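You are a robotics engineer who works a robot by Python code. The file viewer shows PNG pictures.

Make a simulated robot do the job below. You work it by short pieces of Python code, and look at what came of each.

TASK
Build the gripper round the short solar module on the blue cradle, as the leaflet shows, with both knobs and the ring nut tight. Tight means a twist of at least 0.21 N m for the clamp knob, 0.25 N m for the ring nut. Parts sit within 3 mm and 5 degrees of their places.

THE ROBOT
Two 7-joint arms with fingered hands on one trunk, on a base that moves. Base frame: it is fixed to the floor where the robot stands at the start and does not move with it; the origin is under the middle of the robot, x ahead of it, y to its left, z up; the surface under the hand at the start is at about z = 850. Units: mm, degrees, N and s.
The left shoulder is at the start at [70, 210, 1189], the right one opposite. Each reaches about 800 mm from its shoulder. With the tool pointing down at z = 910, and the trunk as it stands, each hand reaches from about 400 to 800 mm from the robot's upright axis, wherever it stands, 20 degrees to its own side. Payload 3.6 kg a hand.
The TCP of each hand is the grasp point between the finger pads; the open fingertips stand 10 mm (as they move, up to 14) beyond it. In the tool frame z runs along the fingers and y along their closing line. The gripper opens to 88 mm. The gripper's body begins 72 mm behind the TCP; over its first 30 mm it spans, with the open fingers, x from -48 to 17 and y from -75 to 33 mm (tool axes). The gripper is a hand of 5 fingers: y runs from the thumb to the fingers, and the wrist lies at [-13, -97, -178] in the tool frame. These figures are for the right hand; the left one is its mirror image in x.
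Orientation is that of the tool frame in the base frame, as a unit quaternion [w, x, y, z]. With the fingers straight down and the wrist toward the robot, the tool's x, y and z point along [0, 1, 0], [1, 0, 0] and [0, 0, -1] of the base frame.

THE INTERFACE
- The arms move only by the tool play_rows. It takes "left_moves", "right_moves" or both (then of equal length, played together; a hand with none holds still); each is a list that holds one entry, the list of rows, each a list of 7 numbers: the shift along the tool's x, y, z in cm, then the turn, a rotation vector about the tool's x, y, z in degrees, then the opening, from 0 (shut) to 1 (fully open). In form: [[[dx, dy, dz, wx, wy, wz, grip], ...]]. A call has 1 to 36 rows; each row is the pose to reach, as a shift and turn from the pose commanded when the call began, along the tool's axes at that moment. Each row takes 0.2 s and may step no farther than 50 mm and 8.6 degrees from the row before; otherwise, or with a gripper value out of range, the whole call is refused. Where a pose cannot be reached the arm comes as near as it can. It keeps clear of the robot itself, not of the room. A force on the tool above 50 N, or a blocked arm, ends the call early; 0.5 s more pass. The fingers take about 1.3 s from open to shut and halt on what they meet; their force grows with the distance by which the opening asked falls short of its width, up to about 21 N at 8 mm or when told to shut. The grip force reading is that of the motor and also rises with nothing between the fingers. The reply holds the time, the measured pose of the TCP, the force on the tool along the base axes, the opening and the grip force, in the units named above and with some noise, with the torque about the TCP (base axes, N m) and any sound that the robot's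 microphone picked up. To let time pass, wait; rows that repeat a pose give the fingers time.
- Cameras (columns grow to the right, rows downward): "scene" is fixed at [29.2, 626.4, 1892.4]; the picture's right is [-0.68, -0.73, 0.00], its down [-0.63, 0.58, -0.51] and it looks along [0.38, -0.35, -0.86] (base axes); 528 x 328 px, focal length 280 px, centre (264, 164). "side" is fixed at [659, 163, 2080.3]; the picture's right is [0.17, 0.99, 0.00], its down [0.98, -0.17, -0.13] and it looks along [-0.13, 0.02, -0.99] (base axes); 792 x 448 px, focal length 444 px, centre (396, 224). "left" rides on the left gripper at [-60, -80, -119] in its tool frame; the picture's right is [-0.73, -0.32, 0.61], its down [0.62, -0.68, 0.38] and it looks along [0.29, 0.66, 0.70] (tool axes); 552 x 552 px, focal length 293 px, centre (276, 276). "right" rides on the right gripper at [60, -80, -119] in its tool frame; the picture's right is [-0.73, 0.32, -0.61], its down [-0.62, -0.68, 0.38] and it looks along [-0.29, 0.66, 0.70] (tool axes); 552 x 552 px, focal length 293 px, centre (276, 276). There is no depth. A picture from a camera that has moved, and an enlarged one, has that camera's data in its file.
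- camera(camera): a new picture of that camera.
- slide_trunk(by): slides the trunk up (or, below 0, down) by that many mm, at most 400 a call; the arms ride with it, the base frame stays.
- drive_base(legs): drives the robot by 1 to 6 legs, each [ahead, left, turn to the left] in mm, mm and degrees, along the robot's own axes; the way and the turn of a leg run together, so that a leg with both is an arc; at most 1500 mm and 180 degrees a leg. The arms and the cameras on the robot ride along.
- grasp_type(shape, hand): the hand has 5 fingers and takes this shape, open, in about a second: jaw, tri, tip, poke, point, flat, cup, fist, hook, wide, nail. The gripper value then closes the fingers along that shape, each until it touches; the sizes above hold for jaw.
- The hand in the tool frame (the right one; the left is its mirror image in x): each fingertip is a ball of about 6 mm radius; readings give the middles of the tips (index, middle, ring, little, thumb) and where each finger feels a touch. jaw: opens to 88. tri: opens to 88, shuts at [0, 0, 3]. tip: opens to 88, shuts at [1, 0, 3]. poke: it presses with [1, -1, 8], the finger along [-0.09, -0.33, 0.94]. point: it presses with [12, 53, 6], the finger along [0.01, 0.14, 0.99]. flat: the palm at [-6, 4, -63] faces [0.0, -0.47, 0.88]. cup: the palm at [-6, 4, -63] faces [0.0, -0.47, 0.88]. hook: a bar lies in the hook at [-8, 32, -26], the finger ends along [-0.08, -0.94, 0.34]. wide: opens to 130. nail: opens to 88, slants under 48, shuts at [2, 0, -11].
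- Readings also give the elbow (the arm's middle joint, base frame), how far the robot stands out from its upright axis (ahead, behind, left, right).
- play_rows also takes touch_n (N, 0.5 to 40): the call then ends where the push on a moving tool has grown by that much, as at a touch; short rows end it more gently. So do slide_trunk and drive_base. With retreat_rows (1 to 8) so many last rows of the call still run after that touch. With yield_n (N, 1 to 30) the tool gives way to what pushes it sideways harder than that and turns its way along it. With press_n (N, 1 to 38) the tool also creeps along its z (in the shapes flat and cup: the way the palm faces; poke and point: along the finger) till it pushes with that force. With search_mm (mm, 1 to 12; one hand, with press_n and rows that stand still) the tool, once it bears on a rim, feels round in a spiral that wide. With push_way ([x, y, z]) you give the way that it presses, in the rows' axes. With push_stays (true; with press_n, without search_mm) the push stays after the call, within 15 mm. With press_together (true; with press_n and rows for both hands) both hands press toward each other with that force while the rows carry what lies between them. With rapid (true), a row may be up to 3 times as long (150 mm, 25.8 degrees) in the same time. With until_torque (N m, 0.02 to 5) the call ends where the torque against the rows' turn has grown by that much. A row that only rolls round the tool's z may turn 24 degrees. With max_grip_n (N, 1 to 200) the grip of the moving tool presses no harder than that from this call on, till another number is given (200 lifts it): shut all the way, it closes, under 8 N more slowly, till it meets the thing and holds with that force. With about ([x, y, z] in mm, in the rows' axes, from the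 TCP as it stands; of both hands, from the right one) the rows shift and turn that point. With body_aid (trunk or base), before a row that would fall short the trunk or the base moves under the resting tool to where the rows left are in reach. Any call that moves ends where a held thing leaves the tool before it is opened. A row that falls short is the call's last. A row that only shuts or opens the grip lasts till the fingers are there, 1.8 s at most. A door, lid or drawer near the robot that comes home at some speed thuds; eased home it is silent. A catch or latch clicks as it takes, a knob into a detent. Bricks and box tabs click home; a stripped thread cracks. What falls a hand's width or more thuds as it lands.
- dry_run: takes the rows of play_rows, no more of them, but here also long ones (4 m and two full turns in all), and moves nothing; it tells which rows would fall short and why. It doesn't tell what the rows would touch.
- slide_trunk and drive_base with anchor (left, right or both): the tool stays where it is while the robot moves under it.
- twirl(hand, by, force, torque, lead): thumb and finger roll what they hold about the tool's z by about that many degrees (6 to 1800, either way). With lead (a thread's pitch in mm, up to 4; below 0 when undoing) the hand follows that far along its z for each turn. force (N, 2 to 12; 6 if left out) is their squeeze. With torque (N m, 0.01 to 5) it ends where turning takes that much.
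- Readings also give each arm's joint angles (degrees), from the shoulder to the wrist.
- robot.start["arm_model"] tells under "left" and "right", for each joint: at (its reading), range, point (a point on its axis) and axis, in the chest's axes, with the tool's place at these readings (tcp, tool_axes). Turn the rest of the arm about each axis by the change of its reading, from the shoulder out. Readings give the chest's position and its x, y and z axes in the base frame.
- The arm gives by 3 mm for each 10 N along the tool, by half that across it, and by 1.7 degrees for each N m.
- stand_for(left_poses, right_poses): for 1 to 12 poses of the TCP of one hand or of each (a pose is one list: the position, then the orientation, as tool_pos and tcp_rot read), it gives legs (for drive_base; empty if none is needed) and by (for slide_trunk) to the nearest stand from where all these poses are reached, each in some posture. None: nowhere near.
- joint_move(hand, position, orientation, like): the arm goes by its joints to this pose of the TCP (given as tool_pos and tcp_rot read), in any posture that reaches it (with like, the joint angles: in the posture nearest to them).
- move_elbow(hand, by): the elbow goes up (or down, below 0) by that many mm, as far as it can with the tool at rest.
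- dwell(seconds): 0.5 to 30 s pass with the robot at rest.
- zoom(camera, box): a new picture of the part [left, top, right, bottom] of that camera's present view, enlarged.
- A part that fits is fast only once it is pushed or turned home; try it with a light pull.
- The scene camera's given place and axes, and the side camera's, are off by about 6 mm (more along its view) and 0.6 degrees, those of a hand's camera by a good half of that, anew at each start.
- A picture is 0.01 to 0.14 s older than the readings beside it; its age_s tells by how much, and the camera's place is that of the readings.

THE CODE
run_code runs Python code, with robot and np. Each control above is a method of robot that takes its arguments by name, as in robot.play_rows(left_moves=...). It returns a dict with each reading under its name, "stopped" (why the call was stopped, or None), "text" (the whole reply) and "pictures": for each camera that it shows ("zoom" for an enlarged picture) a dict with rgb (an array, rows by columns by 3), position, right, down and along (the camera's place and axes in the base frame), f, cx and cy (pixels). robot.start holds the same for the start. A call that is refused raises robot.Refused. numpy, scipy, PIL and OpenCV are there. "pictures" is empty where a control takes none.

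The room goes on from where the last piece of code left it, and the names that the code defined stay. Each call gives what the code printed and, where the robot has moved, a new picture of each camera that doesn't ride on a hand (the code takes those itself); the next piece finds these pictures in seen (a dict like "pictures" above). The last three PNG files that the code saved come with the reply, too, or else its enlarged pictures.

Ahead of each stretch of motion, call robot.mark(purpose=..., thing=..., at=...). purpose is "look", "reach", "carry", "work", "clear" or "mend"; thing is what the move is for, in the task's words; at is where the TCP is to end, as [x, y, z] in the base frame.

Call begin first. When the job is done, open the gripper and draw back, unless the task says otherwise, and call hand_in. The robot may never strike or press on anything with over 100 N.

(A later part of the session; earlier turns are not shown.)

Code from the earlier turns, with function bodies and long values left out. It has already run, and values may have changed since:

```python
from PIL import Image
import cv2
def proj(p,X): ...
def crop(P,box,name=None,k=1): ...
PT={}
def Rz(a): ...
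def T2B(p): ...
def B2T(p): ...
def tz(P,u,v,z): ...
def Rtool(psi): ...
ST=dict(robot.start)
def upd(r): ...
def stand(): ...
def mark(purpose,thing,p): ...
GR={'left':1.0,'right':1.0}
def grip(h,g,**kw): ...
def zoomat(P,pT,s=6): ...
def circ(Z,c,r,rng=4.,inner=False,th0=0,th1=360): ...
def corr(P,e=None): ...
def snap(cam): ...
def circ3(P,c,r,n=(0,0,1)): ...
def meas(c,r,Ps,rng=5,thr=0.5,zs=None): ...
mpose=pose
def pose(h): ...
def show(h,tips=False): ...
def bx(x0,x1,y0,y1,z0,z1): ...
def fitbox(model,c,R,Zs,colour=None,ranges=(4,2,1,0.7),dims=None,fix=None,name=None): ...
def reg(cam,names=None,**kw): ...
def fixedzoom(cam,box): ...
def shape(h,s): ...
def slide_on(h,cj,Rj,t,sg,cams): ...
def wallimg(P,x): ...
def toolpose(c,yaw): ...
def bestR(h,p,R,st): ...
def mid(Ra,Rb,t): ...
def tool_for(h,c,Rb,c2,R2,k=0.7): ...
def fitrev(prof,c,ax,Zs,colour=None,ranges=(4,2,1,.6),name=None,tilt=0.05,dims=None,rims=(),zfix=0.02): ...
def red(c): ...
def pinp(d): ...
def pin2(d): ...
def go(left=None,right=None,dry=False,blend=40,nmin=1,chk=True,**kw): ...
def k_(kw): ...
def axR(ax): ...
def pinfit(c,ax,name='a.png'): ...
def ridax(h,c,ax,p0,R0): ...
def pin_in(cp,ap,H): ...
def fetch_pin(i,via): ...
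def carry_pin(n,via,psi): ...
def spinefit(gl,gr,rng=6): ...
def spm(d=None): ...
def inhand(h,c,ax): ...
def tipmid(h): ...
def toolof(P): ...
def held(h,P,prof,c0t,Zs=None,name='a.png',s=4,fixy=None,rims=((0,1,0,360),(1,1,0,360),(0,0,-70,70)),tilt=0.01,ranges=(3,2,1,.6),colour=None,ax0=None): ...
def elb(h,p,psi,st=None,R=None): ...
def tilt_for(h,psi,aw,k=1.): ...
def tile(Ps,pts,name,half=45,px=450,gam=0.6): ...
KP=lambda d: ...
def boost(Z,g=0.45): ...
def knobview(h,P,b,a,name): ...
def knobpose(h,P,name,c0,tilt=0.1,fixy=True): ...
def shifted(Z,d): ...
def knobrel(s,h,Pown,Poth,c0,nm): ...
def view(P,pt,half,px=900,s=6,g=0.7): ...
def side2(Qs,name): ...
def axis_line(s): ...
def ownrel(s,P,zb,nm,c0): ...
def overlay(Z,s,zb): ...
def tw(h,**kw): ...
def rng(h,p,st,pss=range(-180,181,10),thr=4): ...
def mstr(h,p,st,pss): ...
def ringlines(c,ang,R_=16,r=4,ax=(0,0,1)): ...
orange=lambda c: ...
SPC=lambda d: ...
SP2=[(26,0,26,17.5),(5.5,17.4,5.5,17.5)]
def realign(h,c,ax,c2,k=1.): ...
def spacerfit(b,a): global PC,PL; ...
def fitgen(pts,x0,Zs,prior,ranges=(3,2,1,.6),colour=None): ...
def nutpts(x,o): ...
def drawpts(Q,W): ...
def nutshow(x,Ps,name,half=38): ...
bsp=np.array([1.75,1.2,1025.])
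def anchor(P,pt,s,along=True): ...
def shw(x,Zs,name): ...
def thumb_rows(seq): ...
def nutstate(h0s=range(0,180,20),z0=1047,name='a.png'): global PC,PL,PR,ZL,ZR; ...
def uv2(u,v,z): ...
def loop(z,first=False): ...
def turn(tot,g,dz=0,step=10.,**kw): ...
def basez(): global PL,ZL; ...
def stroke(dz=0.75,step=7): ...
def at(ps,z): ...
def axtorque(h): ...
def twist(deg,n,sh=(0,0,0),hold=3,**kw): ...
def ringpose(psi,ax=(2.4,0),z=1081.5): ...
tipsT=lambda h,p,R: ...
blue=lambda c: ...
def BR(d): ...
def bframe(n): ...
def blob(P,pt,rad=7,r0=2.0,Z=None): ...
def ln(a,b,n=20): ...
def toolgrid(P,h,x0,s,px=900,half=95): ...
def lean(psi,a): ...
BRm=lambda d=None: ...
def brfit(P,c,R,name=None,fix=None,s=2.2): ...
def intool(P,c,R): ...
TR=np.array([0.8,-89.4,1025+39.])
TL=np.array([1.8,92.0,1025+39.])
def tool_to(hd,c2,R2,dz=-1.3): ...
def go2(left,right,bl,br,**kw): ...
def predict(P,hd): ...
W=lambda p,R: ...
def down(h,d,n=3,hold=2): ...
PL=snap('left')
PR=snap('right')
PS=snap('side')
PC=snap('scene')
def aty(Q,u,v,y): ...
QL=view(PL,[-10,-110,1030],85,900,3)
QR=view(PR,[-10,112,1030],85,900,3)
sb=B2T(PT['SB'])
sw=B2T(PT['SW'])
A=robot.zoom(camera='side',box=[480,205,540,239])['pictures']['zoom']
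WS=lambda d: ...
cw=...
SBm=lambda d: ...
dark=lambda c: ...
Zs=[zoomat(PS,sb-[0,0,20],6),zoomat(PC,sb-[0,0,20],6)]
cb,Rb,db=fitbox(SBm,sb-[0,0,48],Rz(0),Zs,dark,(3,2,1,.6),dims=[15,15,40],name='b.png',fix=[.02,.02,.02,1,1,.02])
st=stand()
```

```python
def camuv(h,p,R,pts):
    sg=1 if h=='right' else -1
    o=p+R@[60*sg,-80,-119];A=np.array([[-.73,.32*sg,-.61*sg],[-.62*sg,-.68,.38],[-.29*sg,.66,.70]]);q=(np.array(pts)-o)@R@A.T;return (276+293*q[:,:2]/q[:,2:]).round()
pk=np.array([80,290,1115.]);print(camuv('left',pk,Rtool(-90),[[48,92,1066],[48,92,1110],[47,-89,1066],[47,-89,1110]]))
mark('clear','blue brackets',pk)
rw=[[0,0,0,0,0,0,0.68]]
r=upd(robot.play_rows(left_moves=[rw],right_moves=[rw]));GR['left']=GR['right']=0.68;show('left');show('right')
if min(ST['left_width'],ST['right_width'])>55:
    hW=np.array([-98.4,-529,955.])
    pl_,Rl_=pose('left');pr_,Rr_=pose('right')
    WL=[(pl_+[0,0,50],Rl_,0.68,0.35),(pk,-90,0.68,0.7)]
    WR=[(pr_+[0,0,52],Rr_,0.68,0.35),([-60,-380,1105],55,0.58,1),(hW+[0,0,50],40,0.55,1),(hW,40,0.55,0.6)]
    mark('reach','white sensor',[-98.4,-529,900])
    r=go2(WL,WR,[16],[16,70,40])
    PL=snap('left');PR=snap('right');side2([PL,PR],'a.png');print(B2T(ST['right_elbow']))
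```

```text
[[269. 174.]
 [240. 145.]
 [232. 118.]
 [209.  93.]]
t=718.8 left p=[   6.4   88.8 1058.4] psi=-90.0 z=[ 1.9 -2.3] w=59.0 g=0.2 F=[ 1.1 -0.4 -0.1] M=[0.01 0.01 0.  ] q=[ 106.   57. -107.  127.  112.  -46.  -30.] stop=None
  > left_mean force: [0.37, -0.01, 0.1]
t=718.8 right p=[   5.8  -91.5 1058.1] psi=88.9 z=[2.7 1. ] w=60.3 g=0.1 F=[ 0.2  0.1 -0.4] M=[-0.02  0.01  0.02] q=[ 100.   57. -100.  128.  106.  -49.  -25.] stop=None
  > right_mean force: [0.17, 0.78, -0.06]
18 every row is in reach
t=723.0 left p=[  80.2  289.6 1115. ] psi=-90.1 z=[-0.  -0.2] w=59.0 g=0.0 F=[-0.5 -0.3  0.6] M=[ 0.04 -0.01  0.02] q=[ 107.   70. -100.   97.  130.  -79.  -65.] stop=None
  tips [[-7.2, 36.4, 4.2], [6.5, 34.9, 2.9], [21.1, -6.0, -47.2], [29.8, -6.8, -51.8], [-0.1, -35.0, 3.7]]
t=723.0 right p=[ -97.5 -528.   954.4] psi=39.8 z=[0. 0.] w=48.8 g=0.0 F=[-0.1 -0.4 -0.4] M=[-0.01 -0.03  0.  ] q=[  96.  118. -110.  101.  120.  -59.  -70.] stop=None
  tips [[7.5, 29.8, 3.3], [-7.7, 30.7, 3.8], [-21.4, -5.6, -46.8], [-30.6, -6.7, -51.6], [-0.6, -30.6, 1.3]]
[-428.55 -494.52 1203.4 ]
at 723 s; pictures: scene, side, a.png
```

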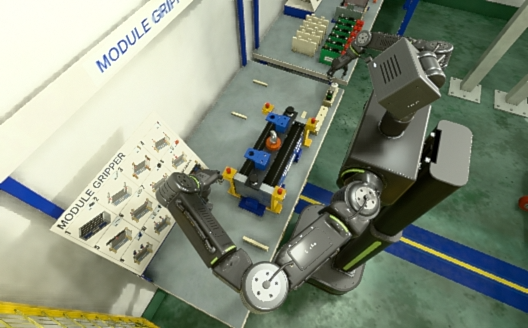

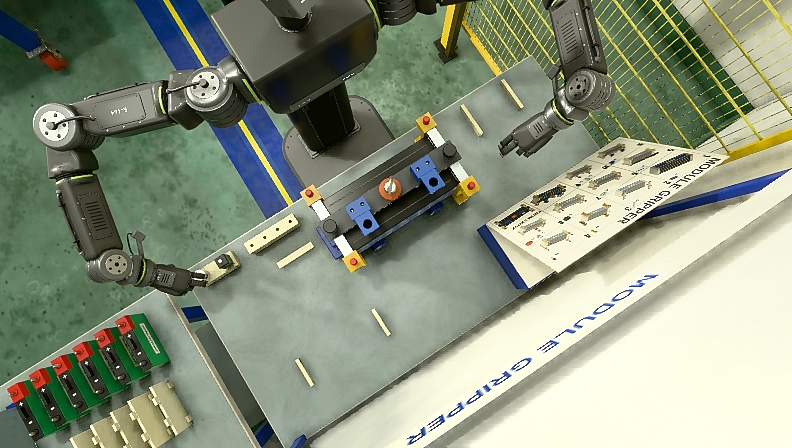

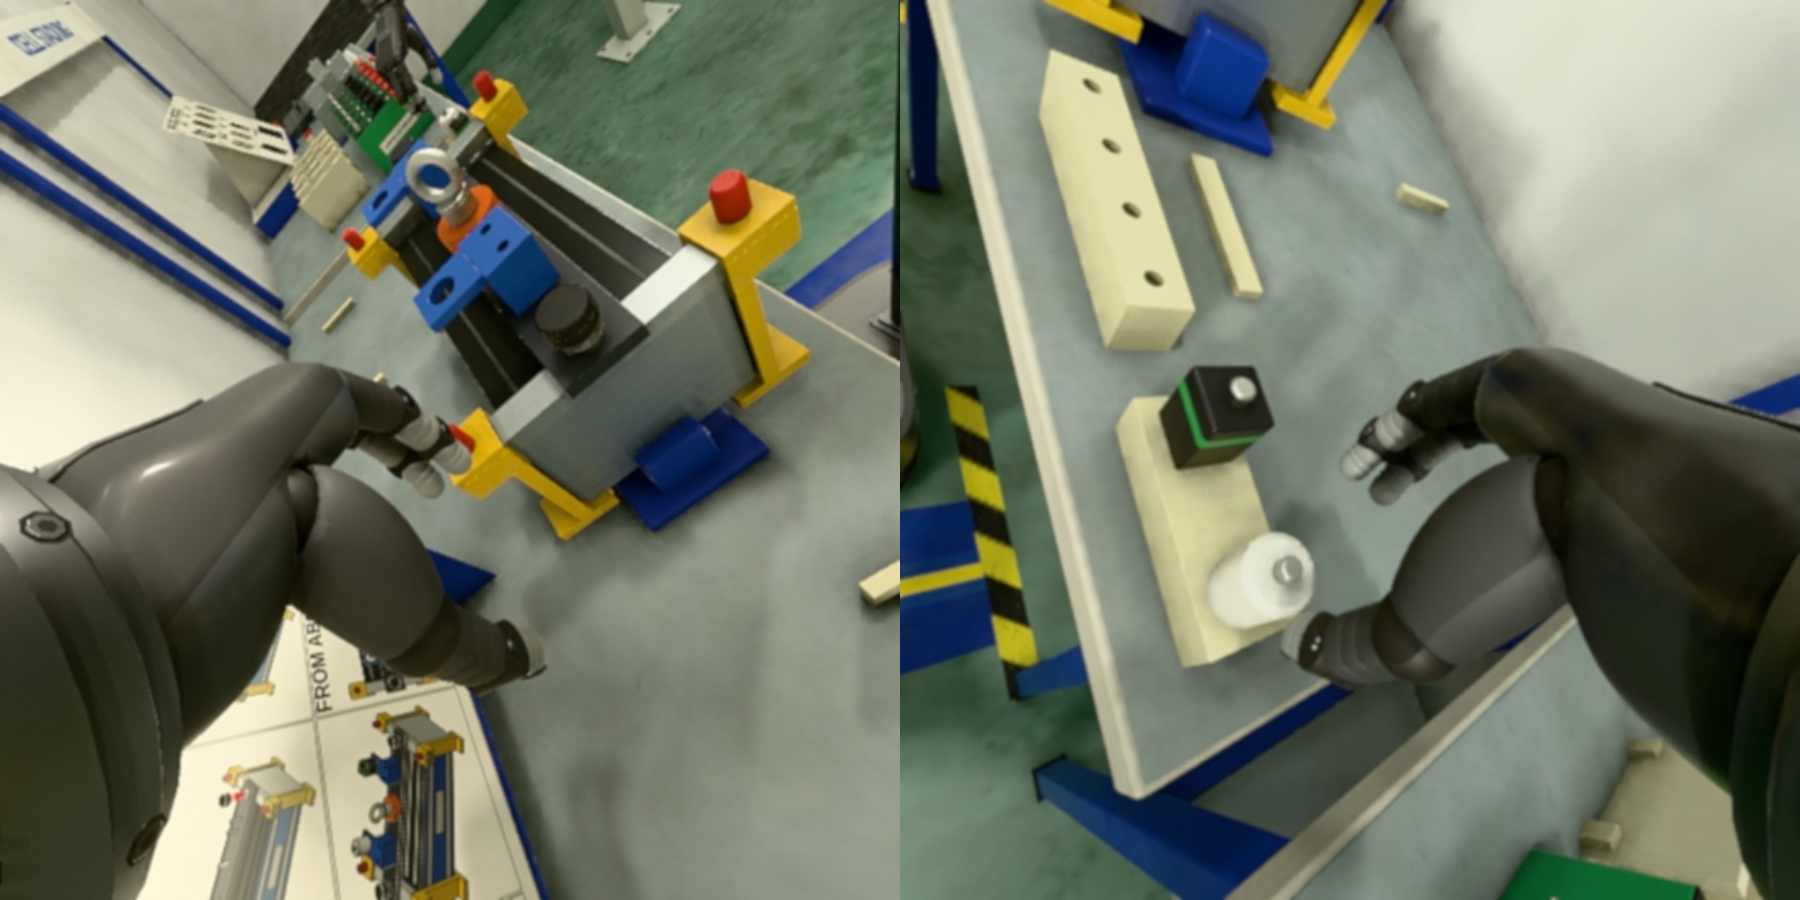

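```python
PS=snap('side');PC=snap('scene')
BRK={}
for nm,c in(('R',TR+[0,0,2]),('L',TL+[0,0,2])):
    c,R=fitbox(BRm,c,Rz(0),[zoomat(PS,c+[25,0,-10],6),zoomat(PC,c+[20,0,-15],6)],blue,(3,2,1,.6),name='a.png' if nm=='L' else None)
    hb=meas(c+R@[46,0,0],11,[PS,PC]);BRK[nm]=(c,R,hb)
    Z=zoomat(PL,hb,6);q=circ(Z,hb,11,3);print('   left cam',np.round(q[0],1),q[1:])
WSm=[(16,0,16,31),(16,31,13.5,33.5),(4.5,33.5,4.5,39.5)]
Z=zoomat(PR,cw+[0,0,20],3);cw2,aw2,dw2=fitrev(WS,cw,(0,0,1),[Z],None,(3,2,1,.6),'b.png',tilt=3,zfix=1,dims=[16,31,6],rims=[(0,0,-80,80),(1,1,0,360),(2,1,0,360)])
Z=zoomat(PR,cb+[0,0,20],3);cb2,Rb2,db2=fitbox(SBm,cb,Rz(1),[Z],dark,(3,2,1,.6),dims=[14.2,14.2,40],name='c.png',fix=[.02,.02,1,1,1,.02])
print(toolof(PR)[0],pose('right')[0])
```

```text
fit [   1.29  -88.83 1066.88] yaw,pitch,roll [-0.73  0.45 -0.01] n [105, 99] inl 1.0 
  meas [  47.45  -89.67 1067.02]  side:(47.7,-89.5) r10.5 q0.89 scene:(47.2,-89.9) r10.7 q0.76
   left cam [  46.7  -86.6 1067. ] (np.float64(10.761041195340818), np.float64(0.6111111111111112))
  fit [   1.78   92.31 1066.85] yaw,pitch,roll [0.29 0.16 0.15] n [117, 101] inl 0.99 
  meas [  47.53   92.57 1067.55]  side:(47.5,92.6) r11.1 q0.76 scene:(47.5,92.6) r10.8 q0.72
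   left cam [  47.    94.4 1067.5] (np.float64(10.935158297707657), np.float64(0.9722222222222222))
  rev [ -98.26 -528.89  879.56] tilt [0.11 0.58] n [110] inl 0.85 [16.   32.39  4.91]
  fit [ -99.85 -459.05  881.  ] yaw,pitch,roll [0.52 1.06 1.18] n [71] inl 0.99 [13.12 14.02 41.3 ]
[ -99.25 -528.24  956.09] [ -98.   -528.76  955.2 ]
at 723 s; pictures: scene, side, a.png, b.png, c.png
```

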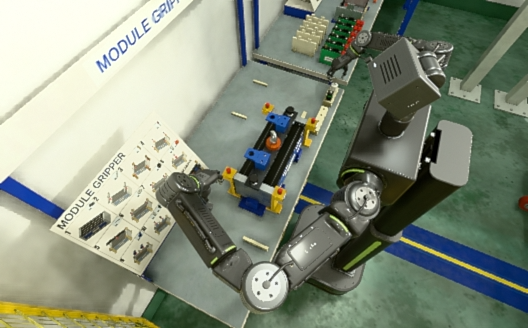

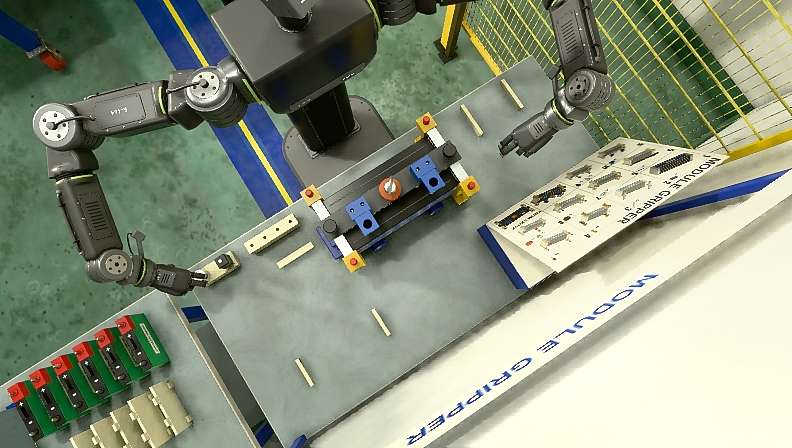

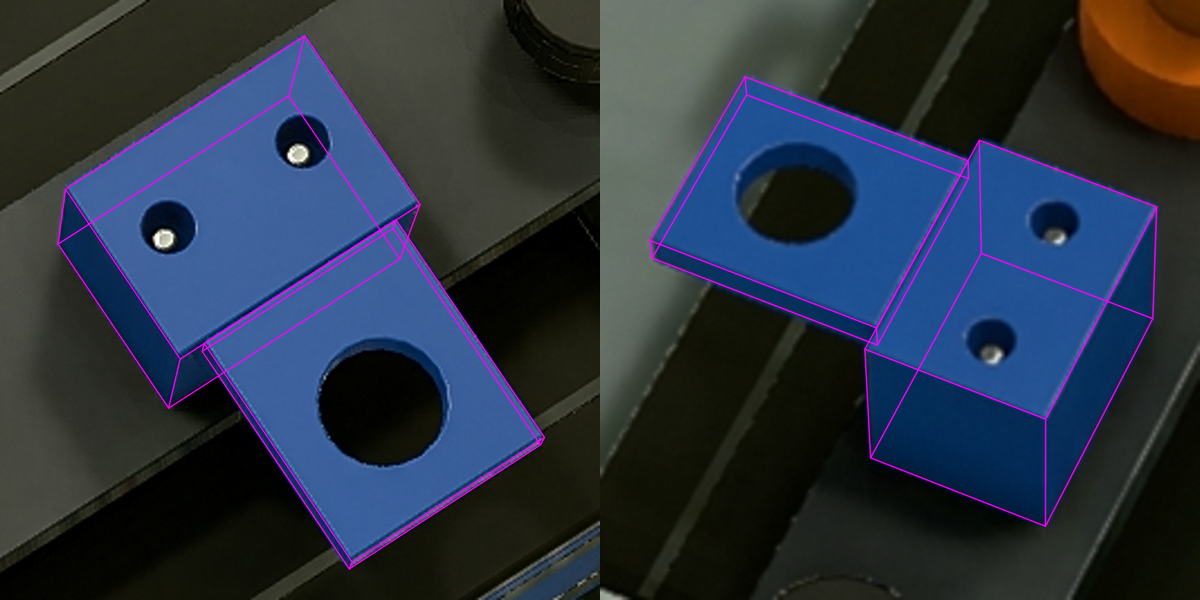

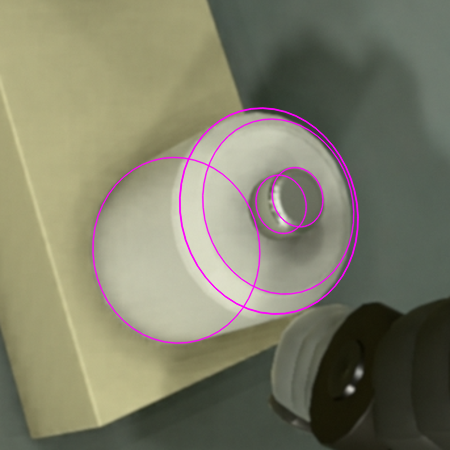

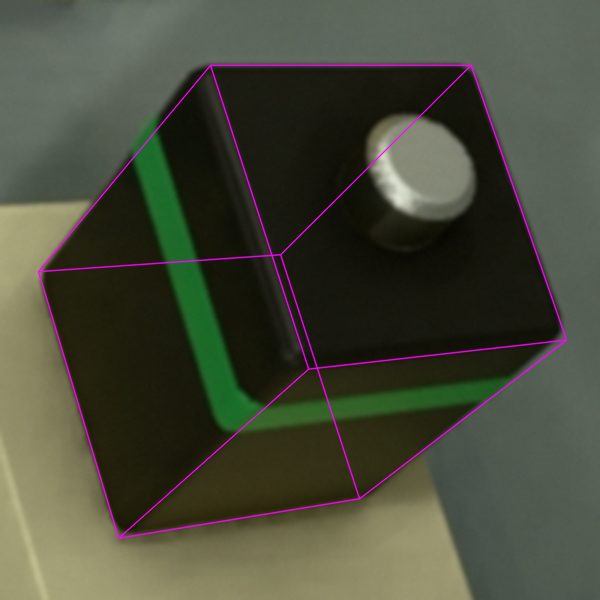

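```python
HL=np.array([47.5,92.6,1067.]);HR=np.array([47.5,-89.6,1067.])
gW=np.array([-97.6,-529.2,900.5])
mark('reach','white sensor',gW)
go(right=[(gW,40,0.55,0.35)])
PR=snap('right')
WSm=[(16,0,16,30),(16,30,13,34),(4.5,34,4.5,41)]
Z=zoomat(PR,cw+[0,0,20],2.5);cw3,aw3=fitrev(WSm,cw2,(0,0,1),[Z],None,(3,2,1,.6),'a.png',tilt=3,zfix=1,rims=[(0,0,-80,80),(2,1,0,360)])
tp,tR=toolof(PR);a=tR.T@(cw3-tp);print('in tool',a)
if np.hypot(a[0],a[1])<3:
    grip('right',0,max_grip_n=8)
    PR=snap('right');Z=zoomat(PR,cw+[0,0,20],2.5);cw4,aw4=fitrev(WSm,cw3,(0,0,1),[Z],None,(3,2,1,.6),'b.png',tilt=.3,zfix=1,rims=[(0,0,-80,80),(2,1,0,360)])
    tp,tR=toolof(PR);print('in tool',tR.T@(cw4-tp))
```

```text
t=724.5 right p=[ -95.6 -530.2  901.7] psi=39.8 z=[0. 0.] w=48.8 g=0.1 F=[ 0.5  0.1 -0.3] M=[ 0.03 -0.01 -0.03] q=[  98.  114. -121.   96.  124.  -51.  -78.] stop=None
  rev [ -99.22 -528.65  881.5 ] tilt [ 0.02 -0.7 ] n [87] inl 0.84 
in tool [ 1.73 -0.62 20.9 ]
t=726.3 right p=[ -95.3 -530.2  901.8] psi=39.8 z=[0. 0.] w=24.3 g=8.4 F=[-0.1  0.  -0.2] M=[-0.01  0.01  0.02] q=[  98.  114. -121.   96.  124.  -51.  -78.] stop=None
  tips [[7.0, 17.1, 2.6], [-8.5, 16.1, 3.0], [-20.7, -6.3, -50.5], [-29.8, -6.1, -55.8], [-0.2, -21.2, 3.0]]
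  > right_mean force: [0.05, 0.23, 0.03]
  > right_touch: [[5.7, 14.0, 2.9], [-6.1, 13.8, 3.2], -, -, [-0.1, -16.6, 3.9]]
  rev [-100.39 -529.45  883.11] tilt [-1.19 -0.82] n [84] inl 0.88 
in tool [ 1.86 -2.28 19.29]
at 726 s; pictures: scene, side, a.png, b.png
```

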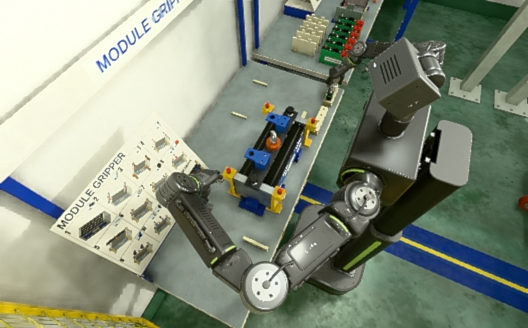

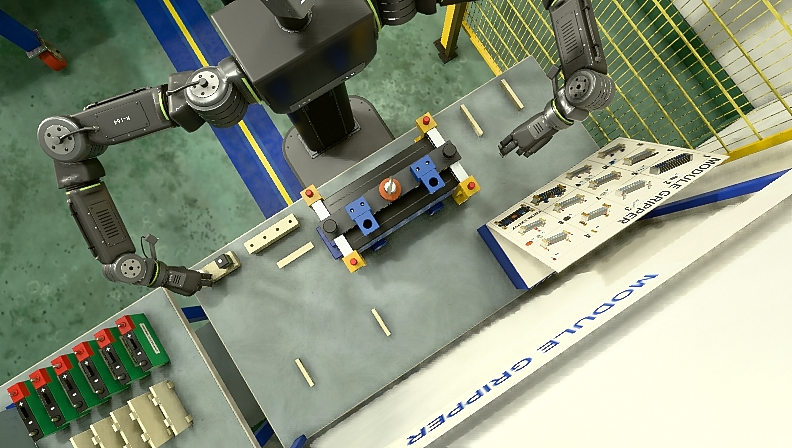

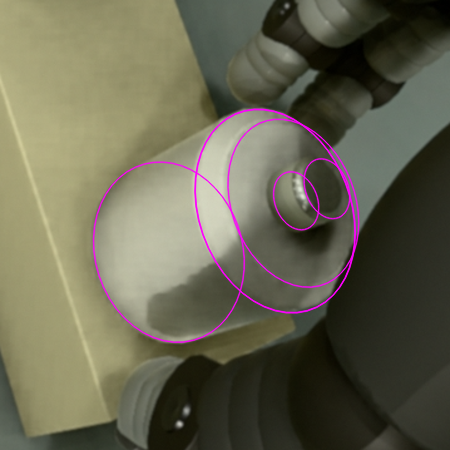

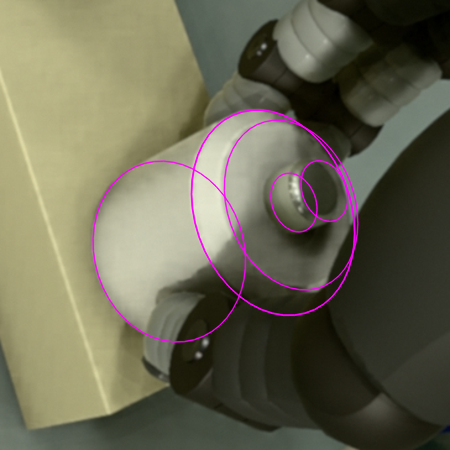

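```python
p,R=pose('right');Rp=Rtool(65);aW=np.array([0,-1.7,21.])
hp=HL+[0,0,34]-Rp@aW;print(hp)
mark('carry','white sensor',hp-[0,0,34])
W=[(p+[0,0,36],R,0,0.2),(p+[5,10,120],R,0,0.8),([-30,-340,1150],52,0,1),([48,-40,1160],62,0,1),(hp+[0,-4,22],Rp,0,0.7),(hp,Rp,0,0.3)]
go(right=W,blend=[6,50,70,60,16]);show('right',True)
PL=snap('left');PR=snap('right');PS=snap('side');PC=snap('scene')
tile([PL,PR,PC],[HL+[0,0,30]],'a.png',50,620)
```

```text
[  48.22   94.14 1122.  ]
t=732.7 right p=[  49.1   95.1 1122.1] psi=64.9 z=[-0.1 -0.2] w=25.3 g=8.4 F=[ 0.7 -0.2 -0.7] M=[-0.   -0.01  0.  ] q=[ 96.  20. -83. 109.  82. -63.  28.] stop=None
  > right_touch: [[5.5, 14.1, 3.0], [-6.5, 14.3, 4.1], -, -, [-0.9, -16.2, 1.9]]
t=732.7 right p=[  49.1   95.1 1122.1] psi=64.9 z=[-0.1 -0.2] w=25.3 g=8.4 F=[ 0.7 -0.2 -0.7] M=[-0.   -0.01  0.  ] q=[ 96.  20. -83. 109.  82. -63.  28.] stop=None
  tips [[7.4, 17.5, 3.1], [-7.4, 16.6, 4.5], [-21.8, -4.0, -55.5], [-30.6, -5.8, -59.6], [-0.1, -21.1, 1.0]]
  > right_touch: [[5.5, 14.1, 3.0], [-6.5, 14.3, 4.1], -, -, [-0.9, -16.2, 1.9]]
at 733 s; pictures: scene, side, a.png
```

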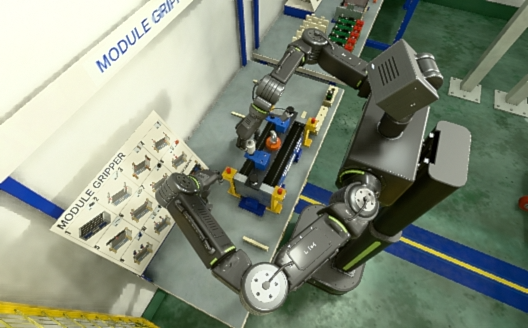

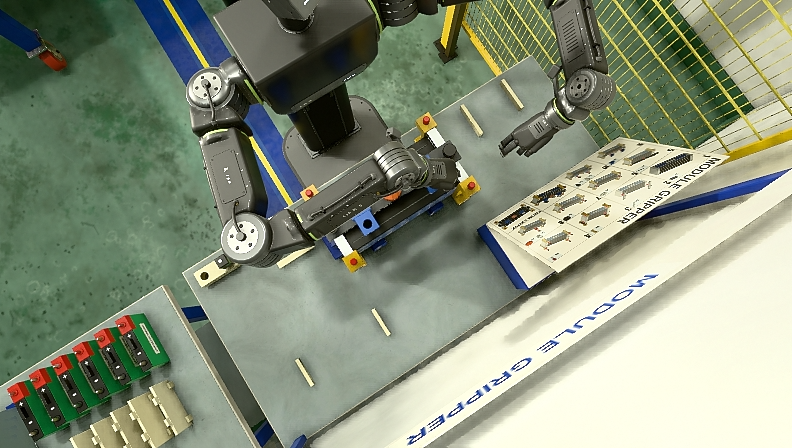

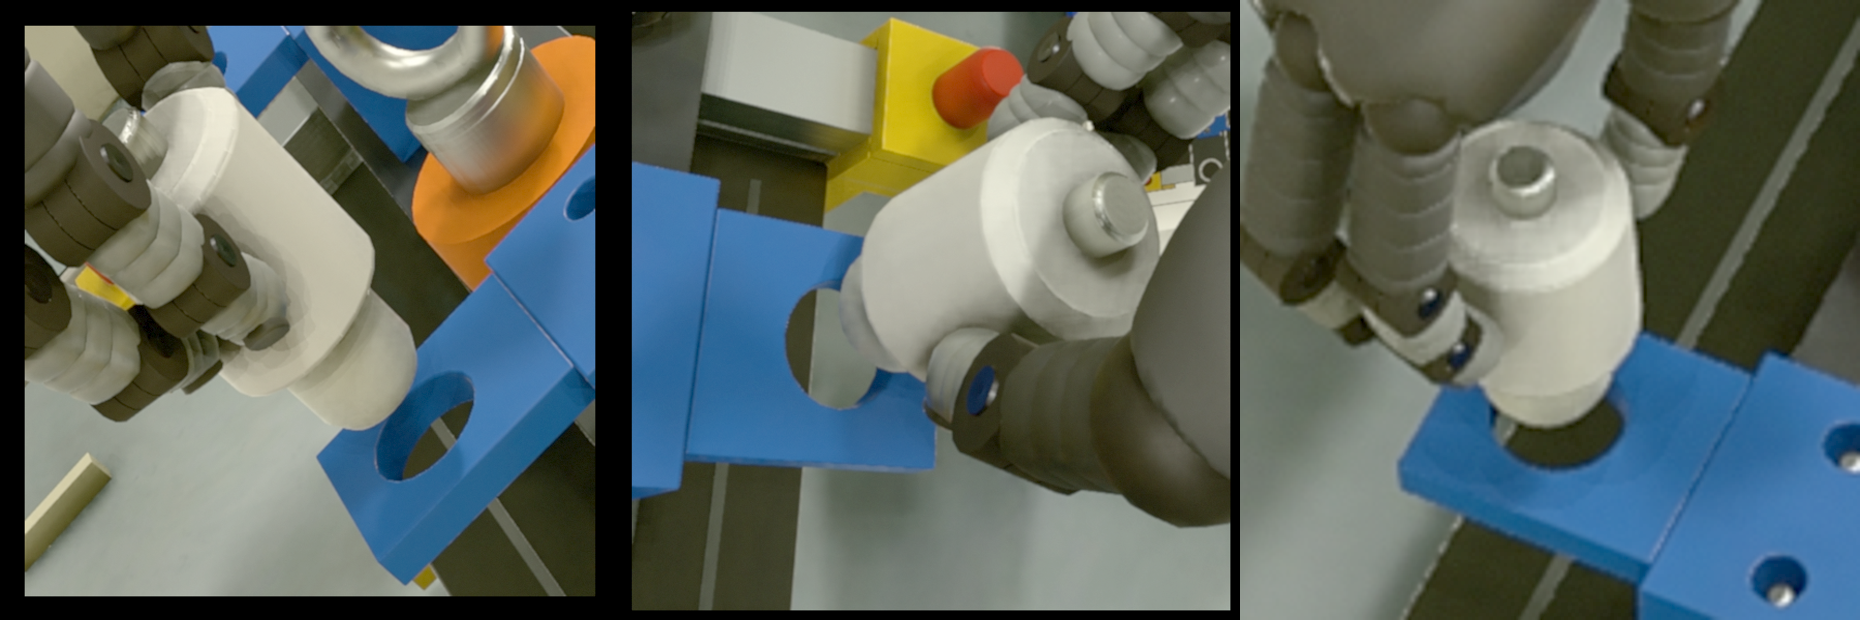

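```python
def anch(P,nm,pt,s):
    c,R,hb=BRK[nm];Z=zoomat(P,hb,s);q=circ(Z,hb,10.9,3);print(P['cam'],'hole',np.round(q[0]-hb,1),round(q[1],1),round(q[2],2))
    return shifted(zoomat(P,np.array(pt),s*.8),hb-q[0])
BRK['L']=(*BRK['L'][:2],HL);BRK['R']=(*BRK['R'][:2],HR)
pt=HL+[0,0,38]
Zs=[anch(PL,'L',pt,6),anch(PR,'L',pt,3),anch(PC,'L',pt,6)]
white=lambda c:(c.min(-1)>70)&(c[...,2]<c[...,0]*1.15)
WP=lambda d:[(d[0],0,d[0],d[1]),(d[0],d[1],d[0]-2.5,d[1]+3),(d[2],-d[3],d[2],0),(d[2]-2.5,-d[3]-3,d[2],-d[3])]
cs,axs,ds=fitrev(WP,HL+[0,0,34],(0,0,1),Zs,white,(3,2,1,.6),'a.png',tilt=.02,dims=[15.5,30,10.4,17],rims=[(0,0,-70,70),(1,1,0,360),(3,0,-60,60)])
im=Image.open('a.png');im.resize((1800,600)).save('a.png')
```

```text
left hole [0.3 0.4 0. ] 11.0 0.81
right hole [0.6 0.3 0. ] 11.2 0.62
scene hole [ 0.2 -0.2  0. ] 10.8 0.42
  rev [  47.44   94.95 1098.71] tilt [ 0.68 -1.9 ] n [75, 50, 101] inl 0.81 [15.26 32.16 10.83 15.71]
at 733 s; pictures: a.png
```

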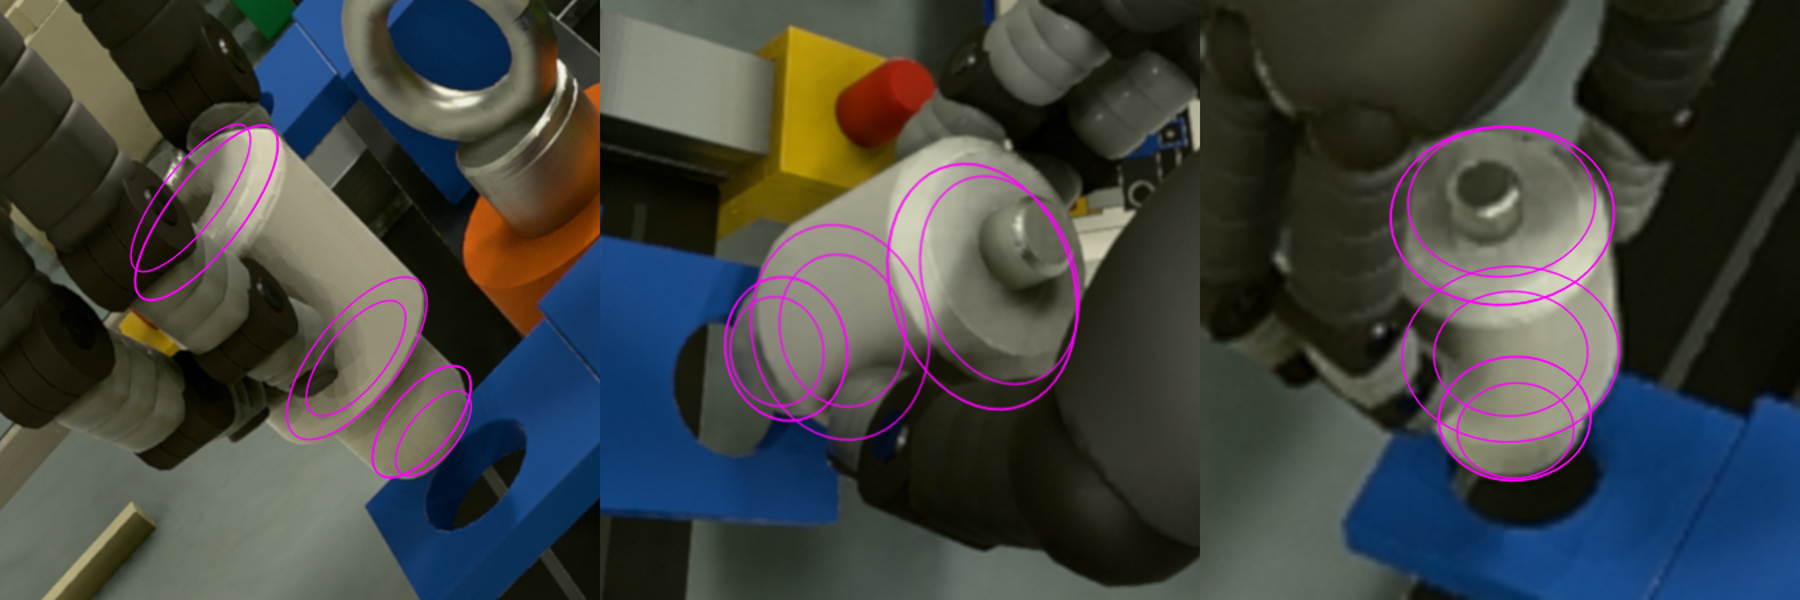

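```python
white=lambda c:(c.min(-1)>50)&(c[...,2]<c[...,0]*1.15)
WP=lambda d:[(d[0],0,d[0],d[1]),(d[0],d[1],d[0]-2.5,d[1]+d[4]),(d[2],-d[3],d[2],0),(d[2]-2.5,-d[3]-3,d[2],-d[3]),(4.5,d[1]+d[4],4.5,d[1]+d[4]+d[5])]
best_=[]
for y0,ty in((97,0),(98,.03),(96.5,.04)):
    o=fitrev(WP,[47.6,y0,1098.5],(0.01,ty,1),Zs,white,(3,3,2,1,.6),f'f{len(best_)}.png',tilt=.02,dims=[15,31,10.4,16,3,7],rims=[(0,0,-70,70),(1,1,0,360),(3,0,-60,60)]);best_.append(o)
Image.fromarray(np.vstack([np.array(Image.open(f'f{i}.png')) for i in range(3)])).save('a.png')
```

```text
rev [  47.42   97.19 1100.2 ] tilt [ 1.61 -0.55] n [82, 105, 114] inl 0.82 [15.58 32.17 10.34 17.19  2.95 22.67]
  rev [  47.44   97.02 1102.17] tilt [-0.12  1.59] n [70, 82, 111] inl 0.8 [17.25 15.81 10.2  20.28 14.26 93.33]
  rev [  47.54   96.19 1100.47] tilt [1.85 1.88] n [79, 96, 108] inl 0.82 [15.91 31.47 10.79 17.97  2.74 68.36]
at 733 s; pictures: f1.png, f2.png, a.png
```

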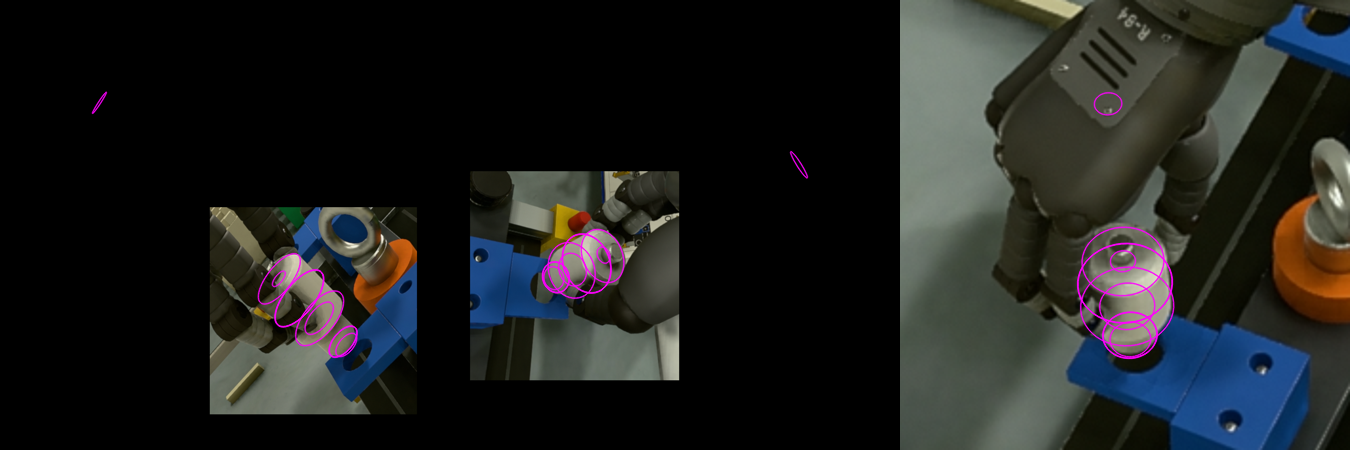

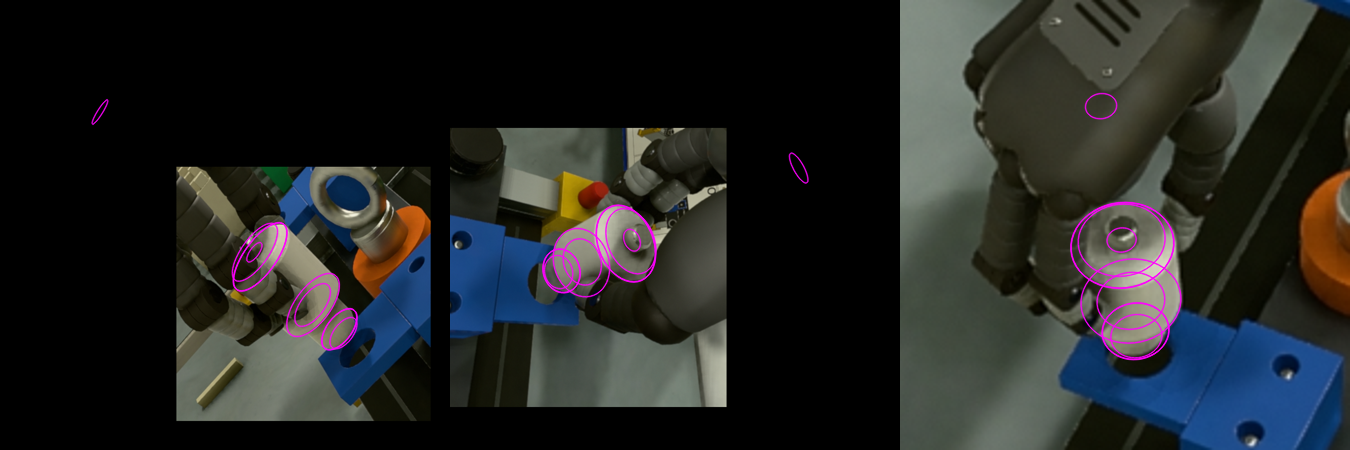

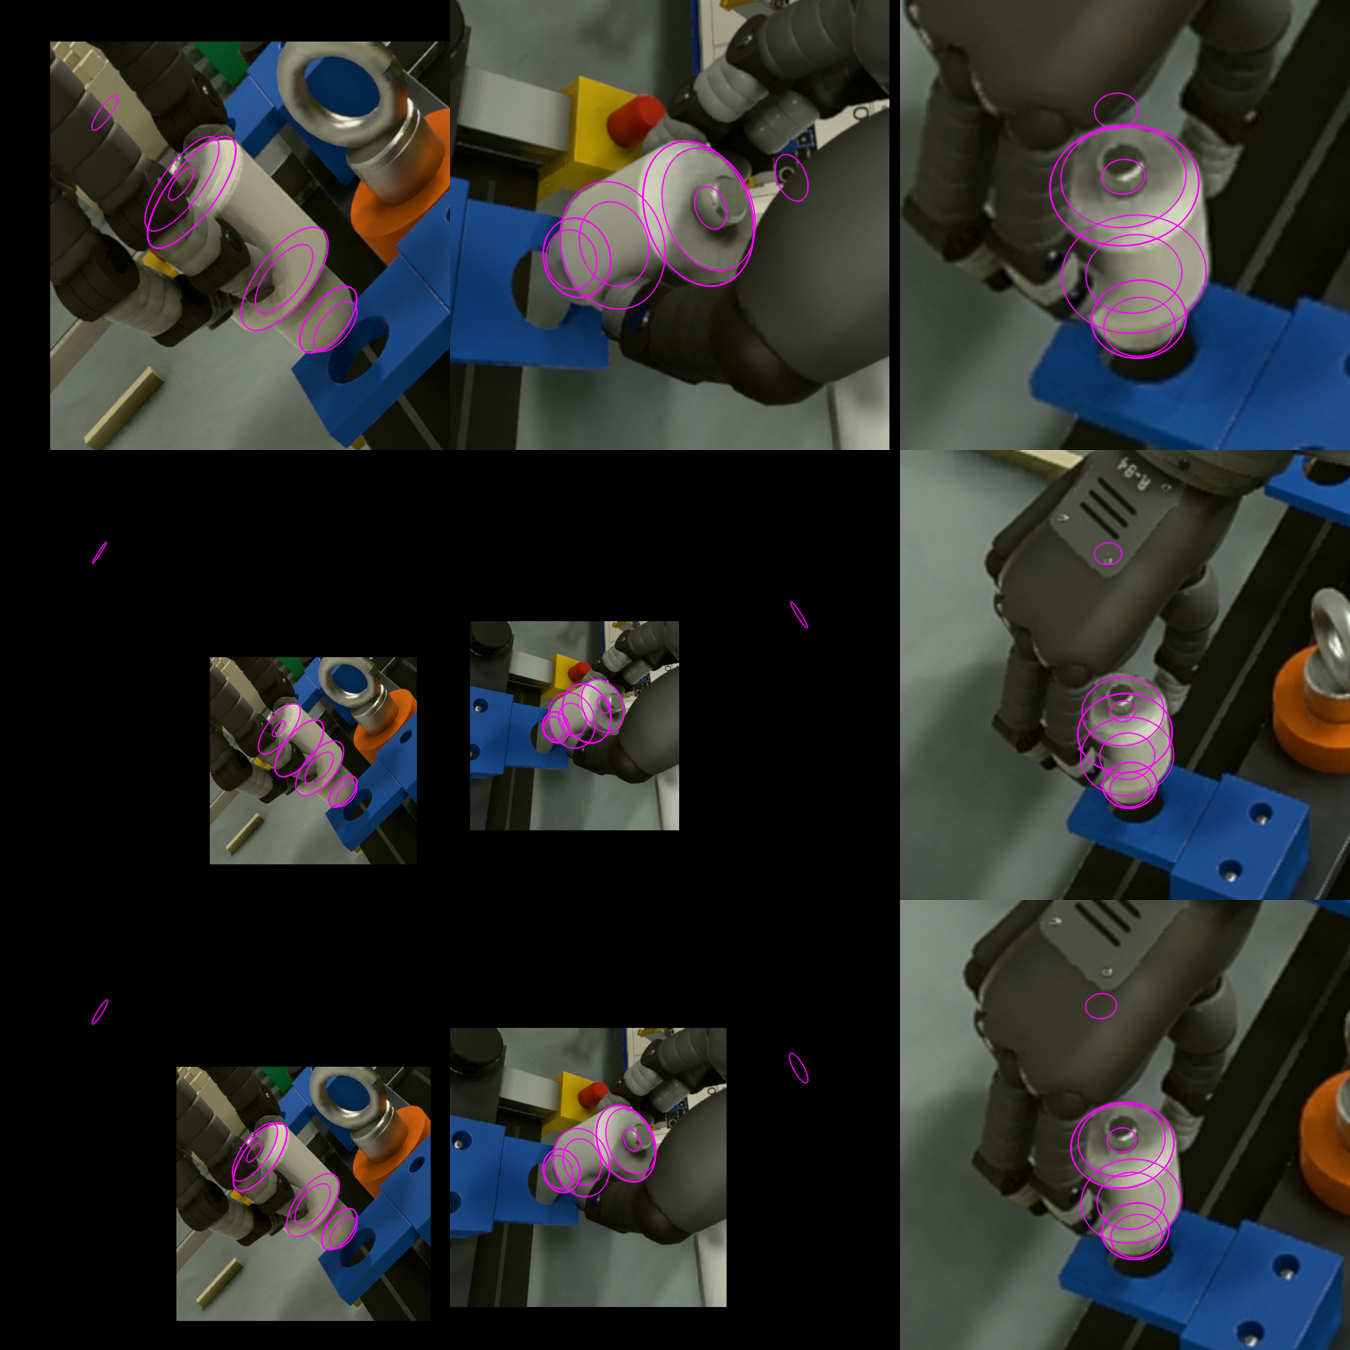

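```python
WPf=lambda d:[(d[0],0,d[0],31.5),(d[0],31.5,d[0]-2.5,34.5),(10.4,-17,10.4,0),(8,-20,10.4,-17),(4.5,34.5,4.5,41)]
def revshow(pr,c,ax,Zs,name,px=640):
    ln=[circ3(None,c+ax*z,r,ax) for q in pr for r,z in(q[:2],q[2:])];out=[]
    for Z in Zs:
        uv=np.concatenate([proj(corr(Z),T2B(l)) for l in ln]);lo=uv.min(0);hi=uv.max(0);m=int((hi-lo).max()*1.3);ce=(lo+hi)/2;b=(int(ce[0]-m/2),int(ce[1]-m/2))
        Q=boost(crop(Z,(*b,b[0]+m,b[1]+m),None,px/m),.8);out.append(cv2.resize(drawpts(Q,np.concatenate([l[::2] for l in ln]))['rgb'],(px,px)))
    Image.fromarray(np.hstack(out)).save(name)
cs,axs,ds=fitrev(WPf,[47.4,97.2,1100],(0.02,0,1),Zs,white,(2,1.5,1,.6),None,tilt=.02,dims=[15.5],rims=[(0,0,-70,70),(1,1,0,360),(3,0,-60,60),(4,1,0,360)])
revshow(WPf(ds),cs,axs,Zs,'a.png')
tp,tR=toolof(PR);print(tp,pose('right')[0],mpose('right')[0],tR.T@(cs-tp))
```

```text
rev [  47.38   97.21 1100.48] tilt [ 1.87 -0.38] n [107, 139, 145] inl 0.79 [15.62]
[  48.86   97.15 1123.51] [  48.55   94.26 1121.67] [  49.12   95.1  1122.1 ] [ 1.37 -0.57 23.03]
at 733 s; pictures: scene, side, a.png
```

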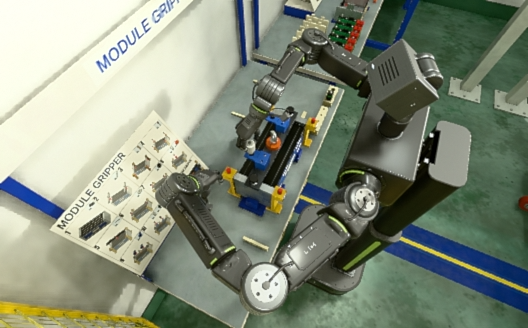

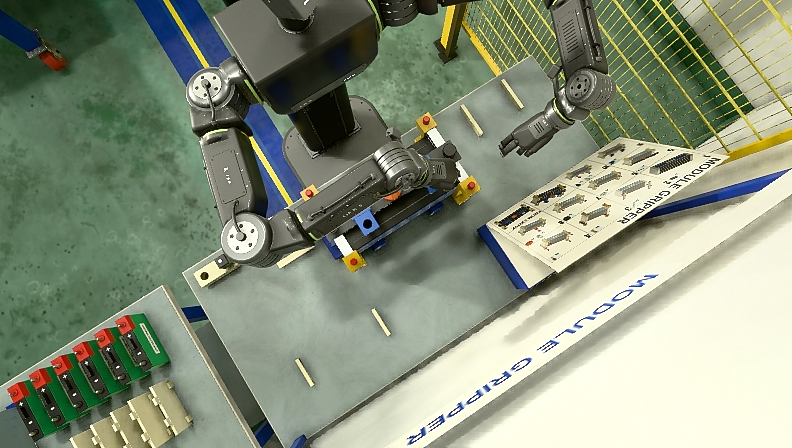

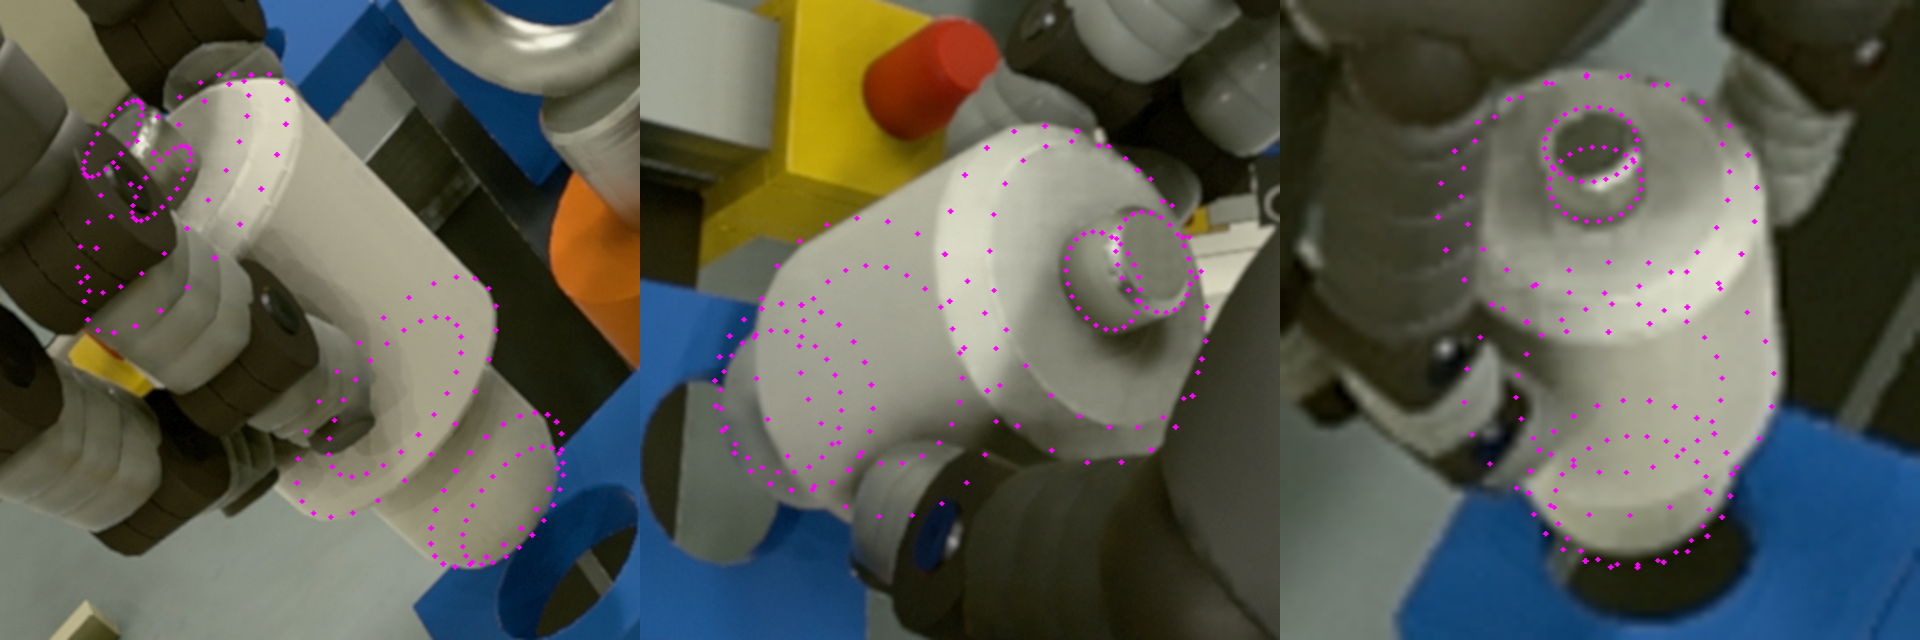

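```python
cs=np.array([47.5,97.0,1100.5]);axs=np.array([np.radians(1.6),np.radians(-0.3),1]);axs/=np.linalg.norm(axs)
p1,R1=realign('right',cs,axs,HL+[0,0,26])
mark('carry','white sensor',p1-[0,0,26])
r=go(right=[(p1,R1,0,0.1),(p1-[0,0,10],R1,0,0.06),(p1-[0,0,27.5],R1,0,0.1)],blend=2,touch_n=3);show('right',True)
PL=snap('left');PR=snap('right');PS=snap('side');PC=snap('scene')
tile([PL,PR,PC],[HL+[0,0,10]],'a.png',45,620)
```

```text
t=735.6 right p=[  49.1   90.3 1089.8] psi=64.9 z=[ 1.2 -0.2] w=25.0 g=8.4 F=[ 1.5 -0.3  0.5] M=[-0.02 -0.02  0.03] q=[ 93.  21. -86. 112.  76. -61.  30.] stop=stopped in row 10 (right hand): the force on the tool changed by as much as was asked; the commanded pose now lies on the row's line, as far along as the tool got
  > right_touch: [[6.8, 13.5, 3.4], [-6.1, 12.3, 4.0], -, -, [0.6, -16.9, 1.6]]
  > stopped in row 10 (right hand): the force on the tool changed by as much as was asked; the commanded pose now lies on the row's line, as far along as the tool got
t=735.6 right p=[  49.1   90.3 1089.8] psi=64.9 z=[ 1.2 -0.2] w=25.0 g=8.4 F=[ 1.5 -0.3  0.5] M=[-0.02 -0.02  0.03] q=[ 93.  21. -86. 112.  76. -61.  30.] stop=stopped in row 10 (right hand): the force on the tool changed by as much as was asked; the commanded pose now lies on the row's line, as far along as the tool got
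  tips [[8.1, 16.8, 3.4], [-8.1, 15.5, 4.1], [-21.8, -4.0, -55.5], [-30.6, -5.8, -59.6], [-0.1, -21.1, 1.0]]
  > right_touch: [[6.8, 13.5, 3.4], [-6.1, 12.3, 4.0], -, -, [0.6, -16.9, 1.6]]
  > stopped in row 10 (right hand): the force on the tool changed by as much as was asked; the commanded pose now lies on the row's line, as far along as the tool got
at 736 s; pictures: scene, side, a.png
```

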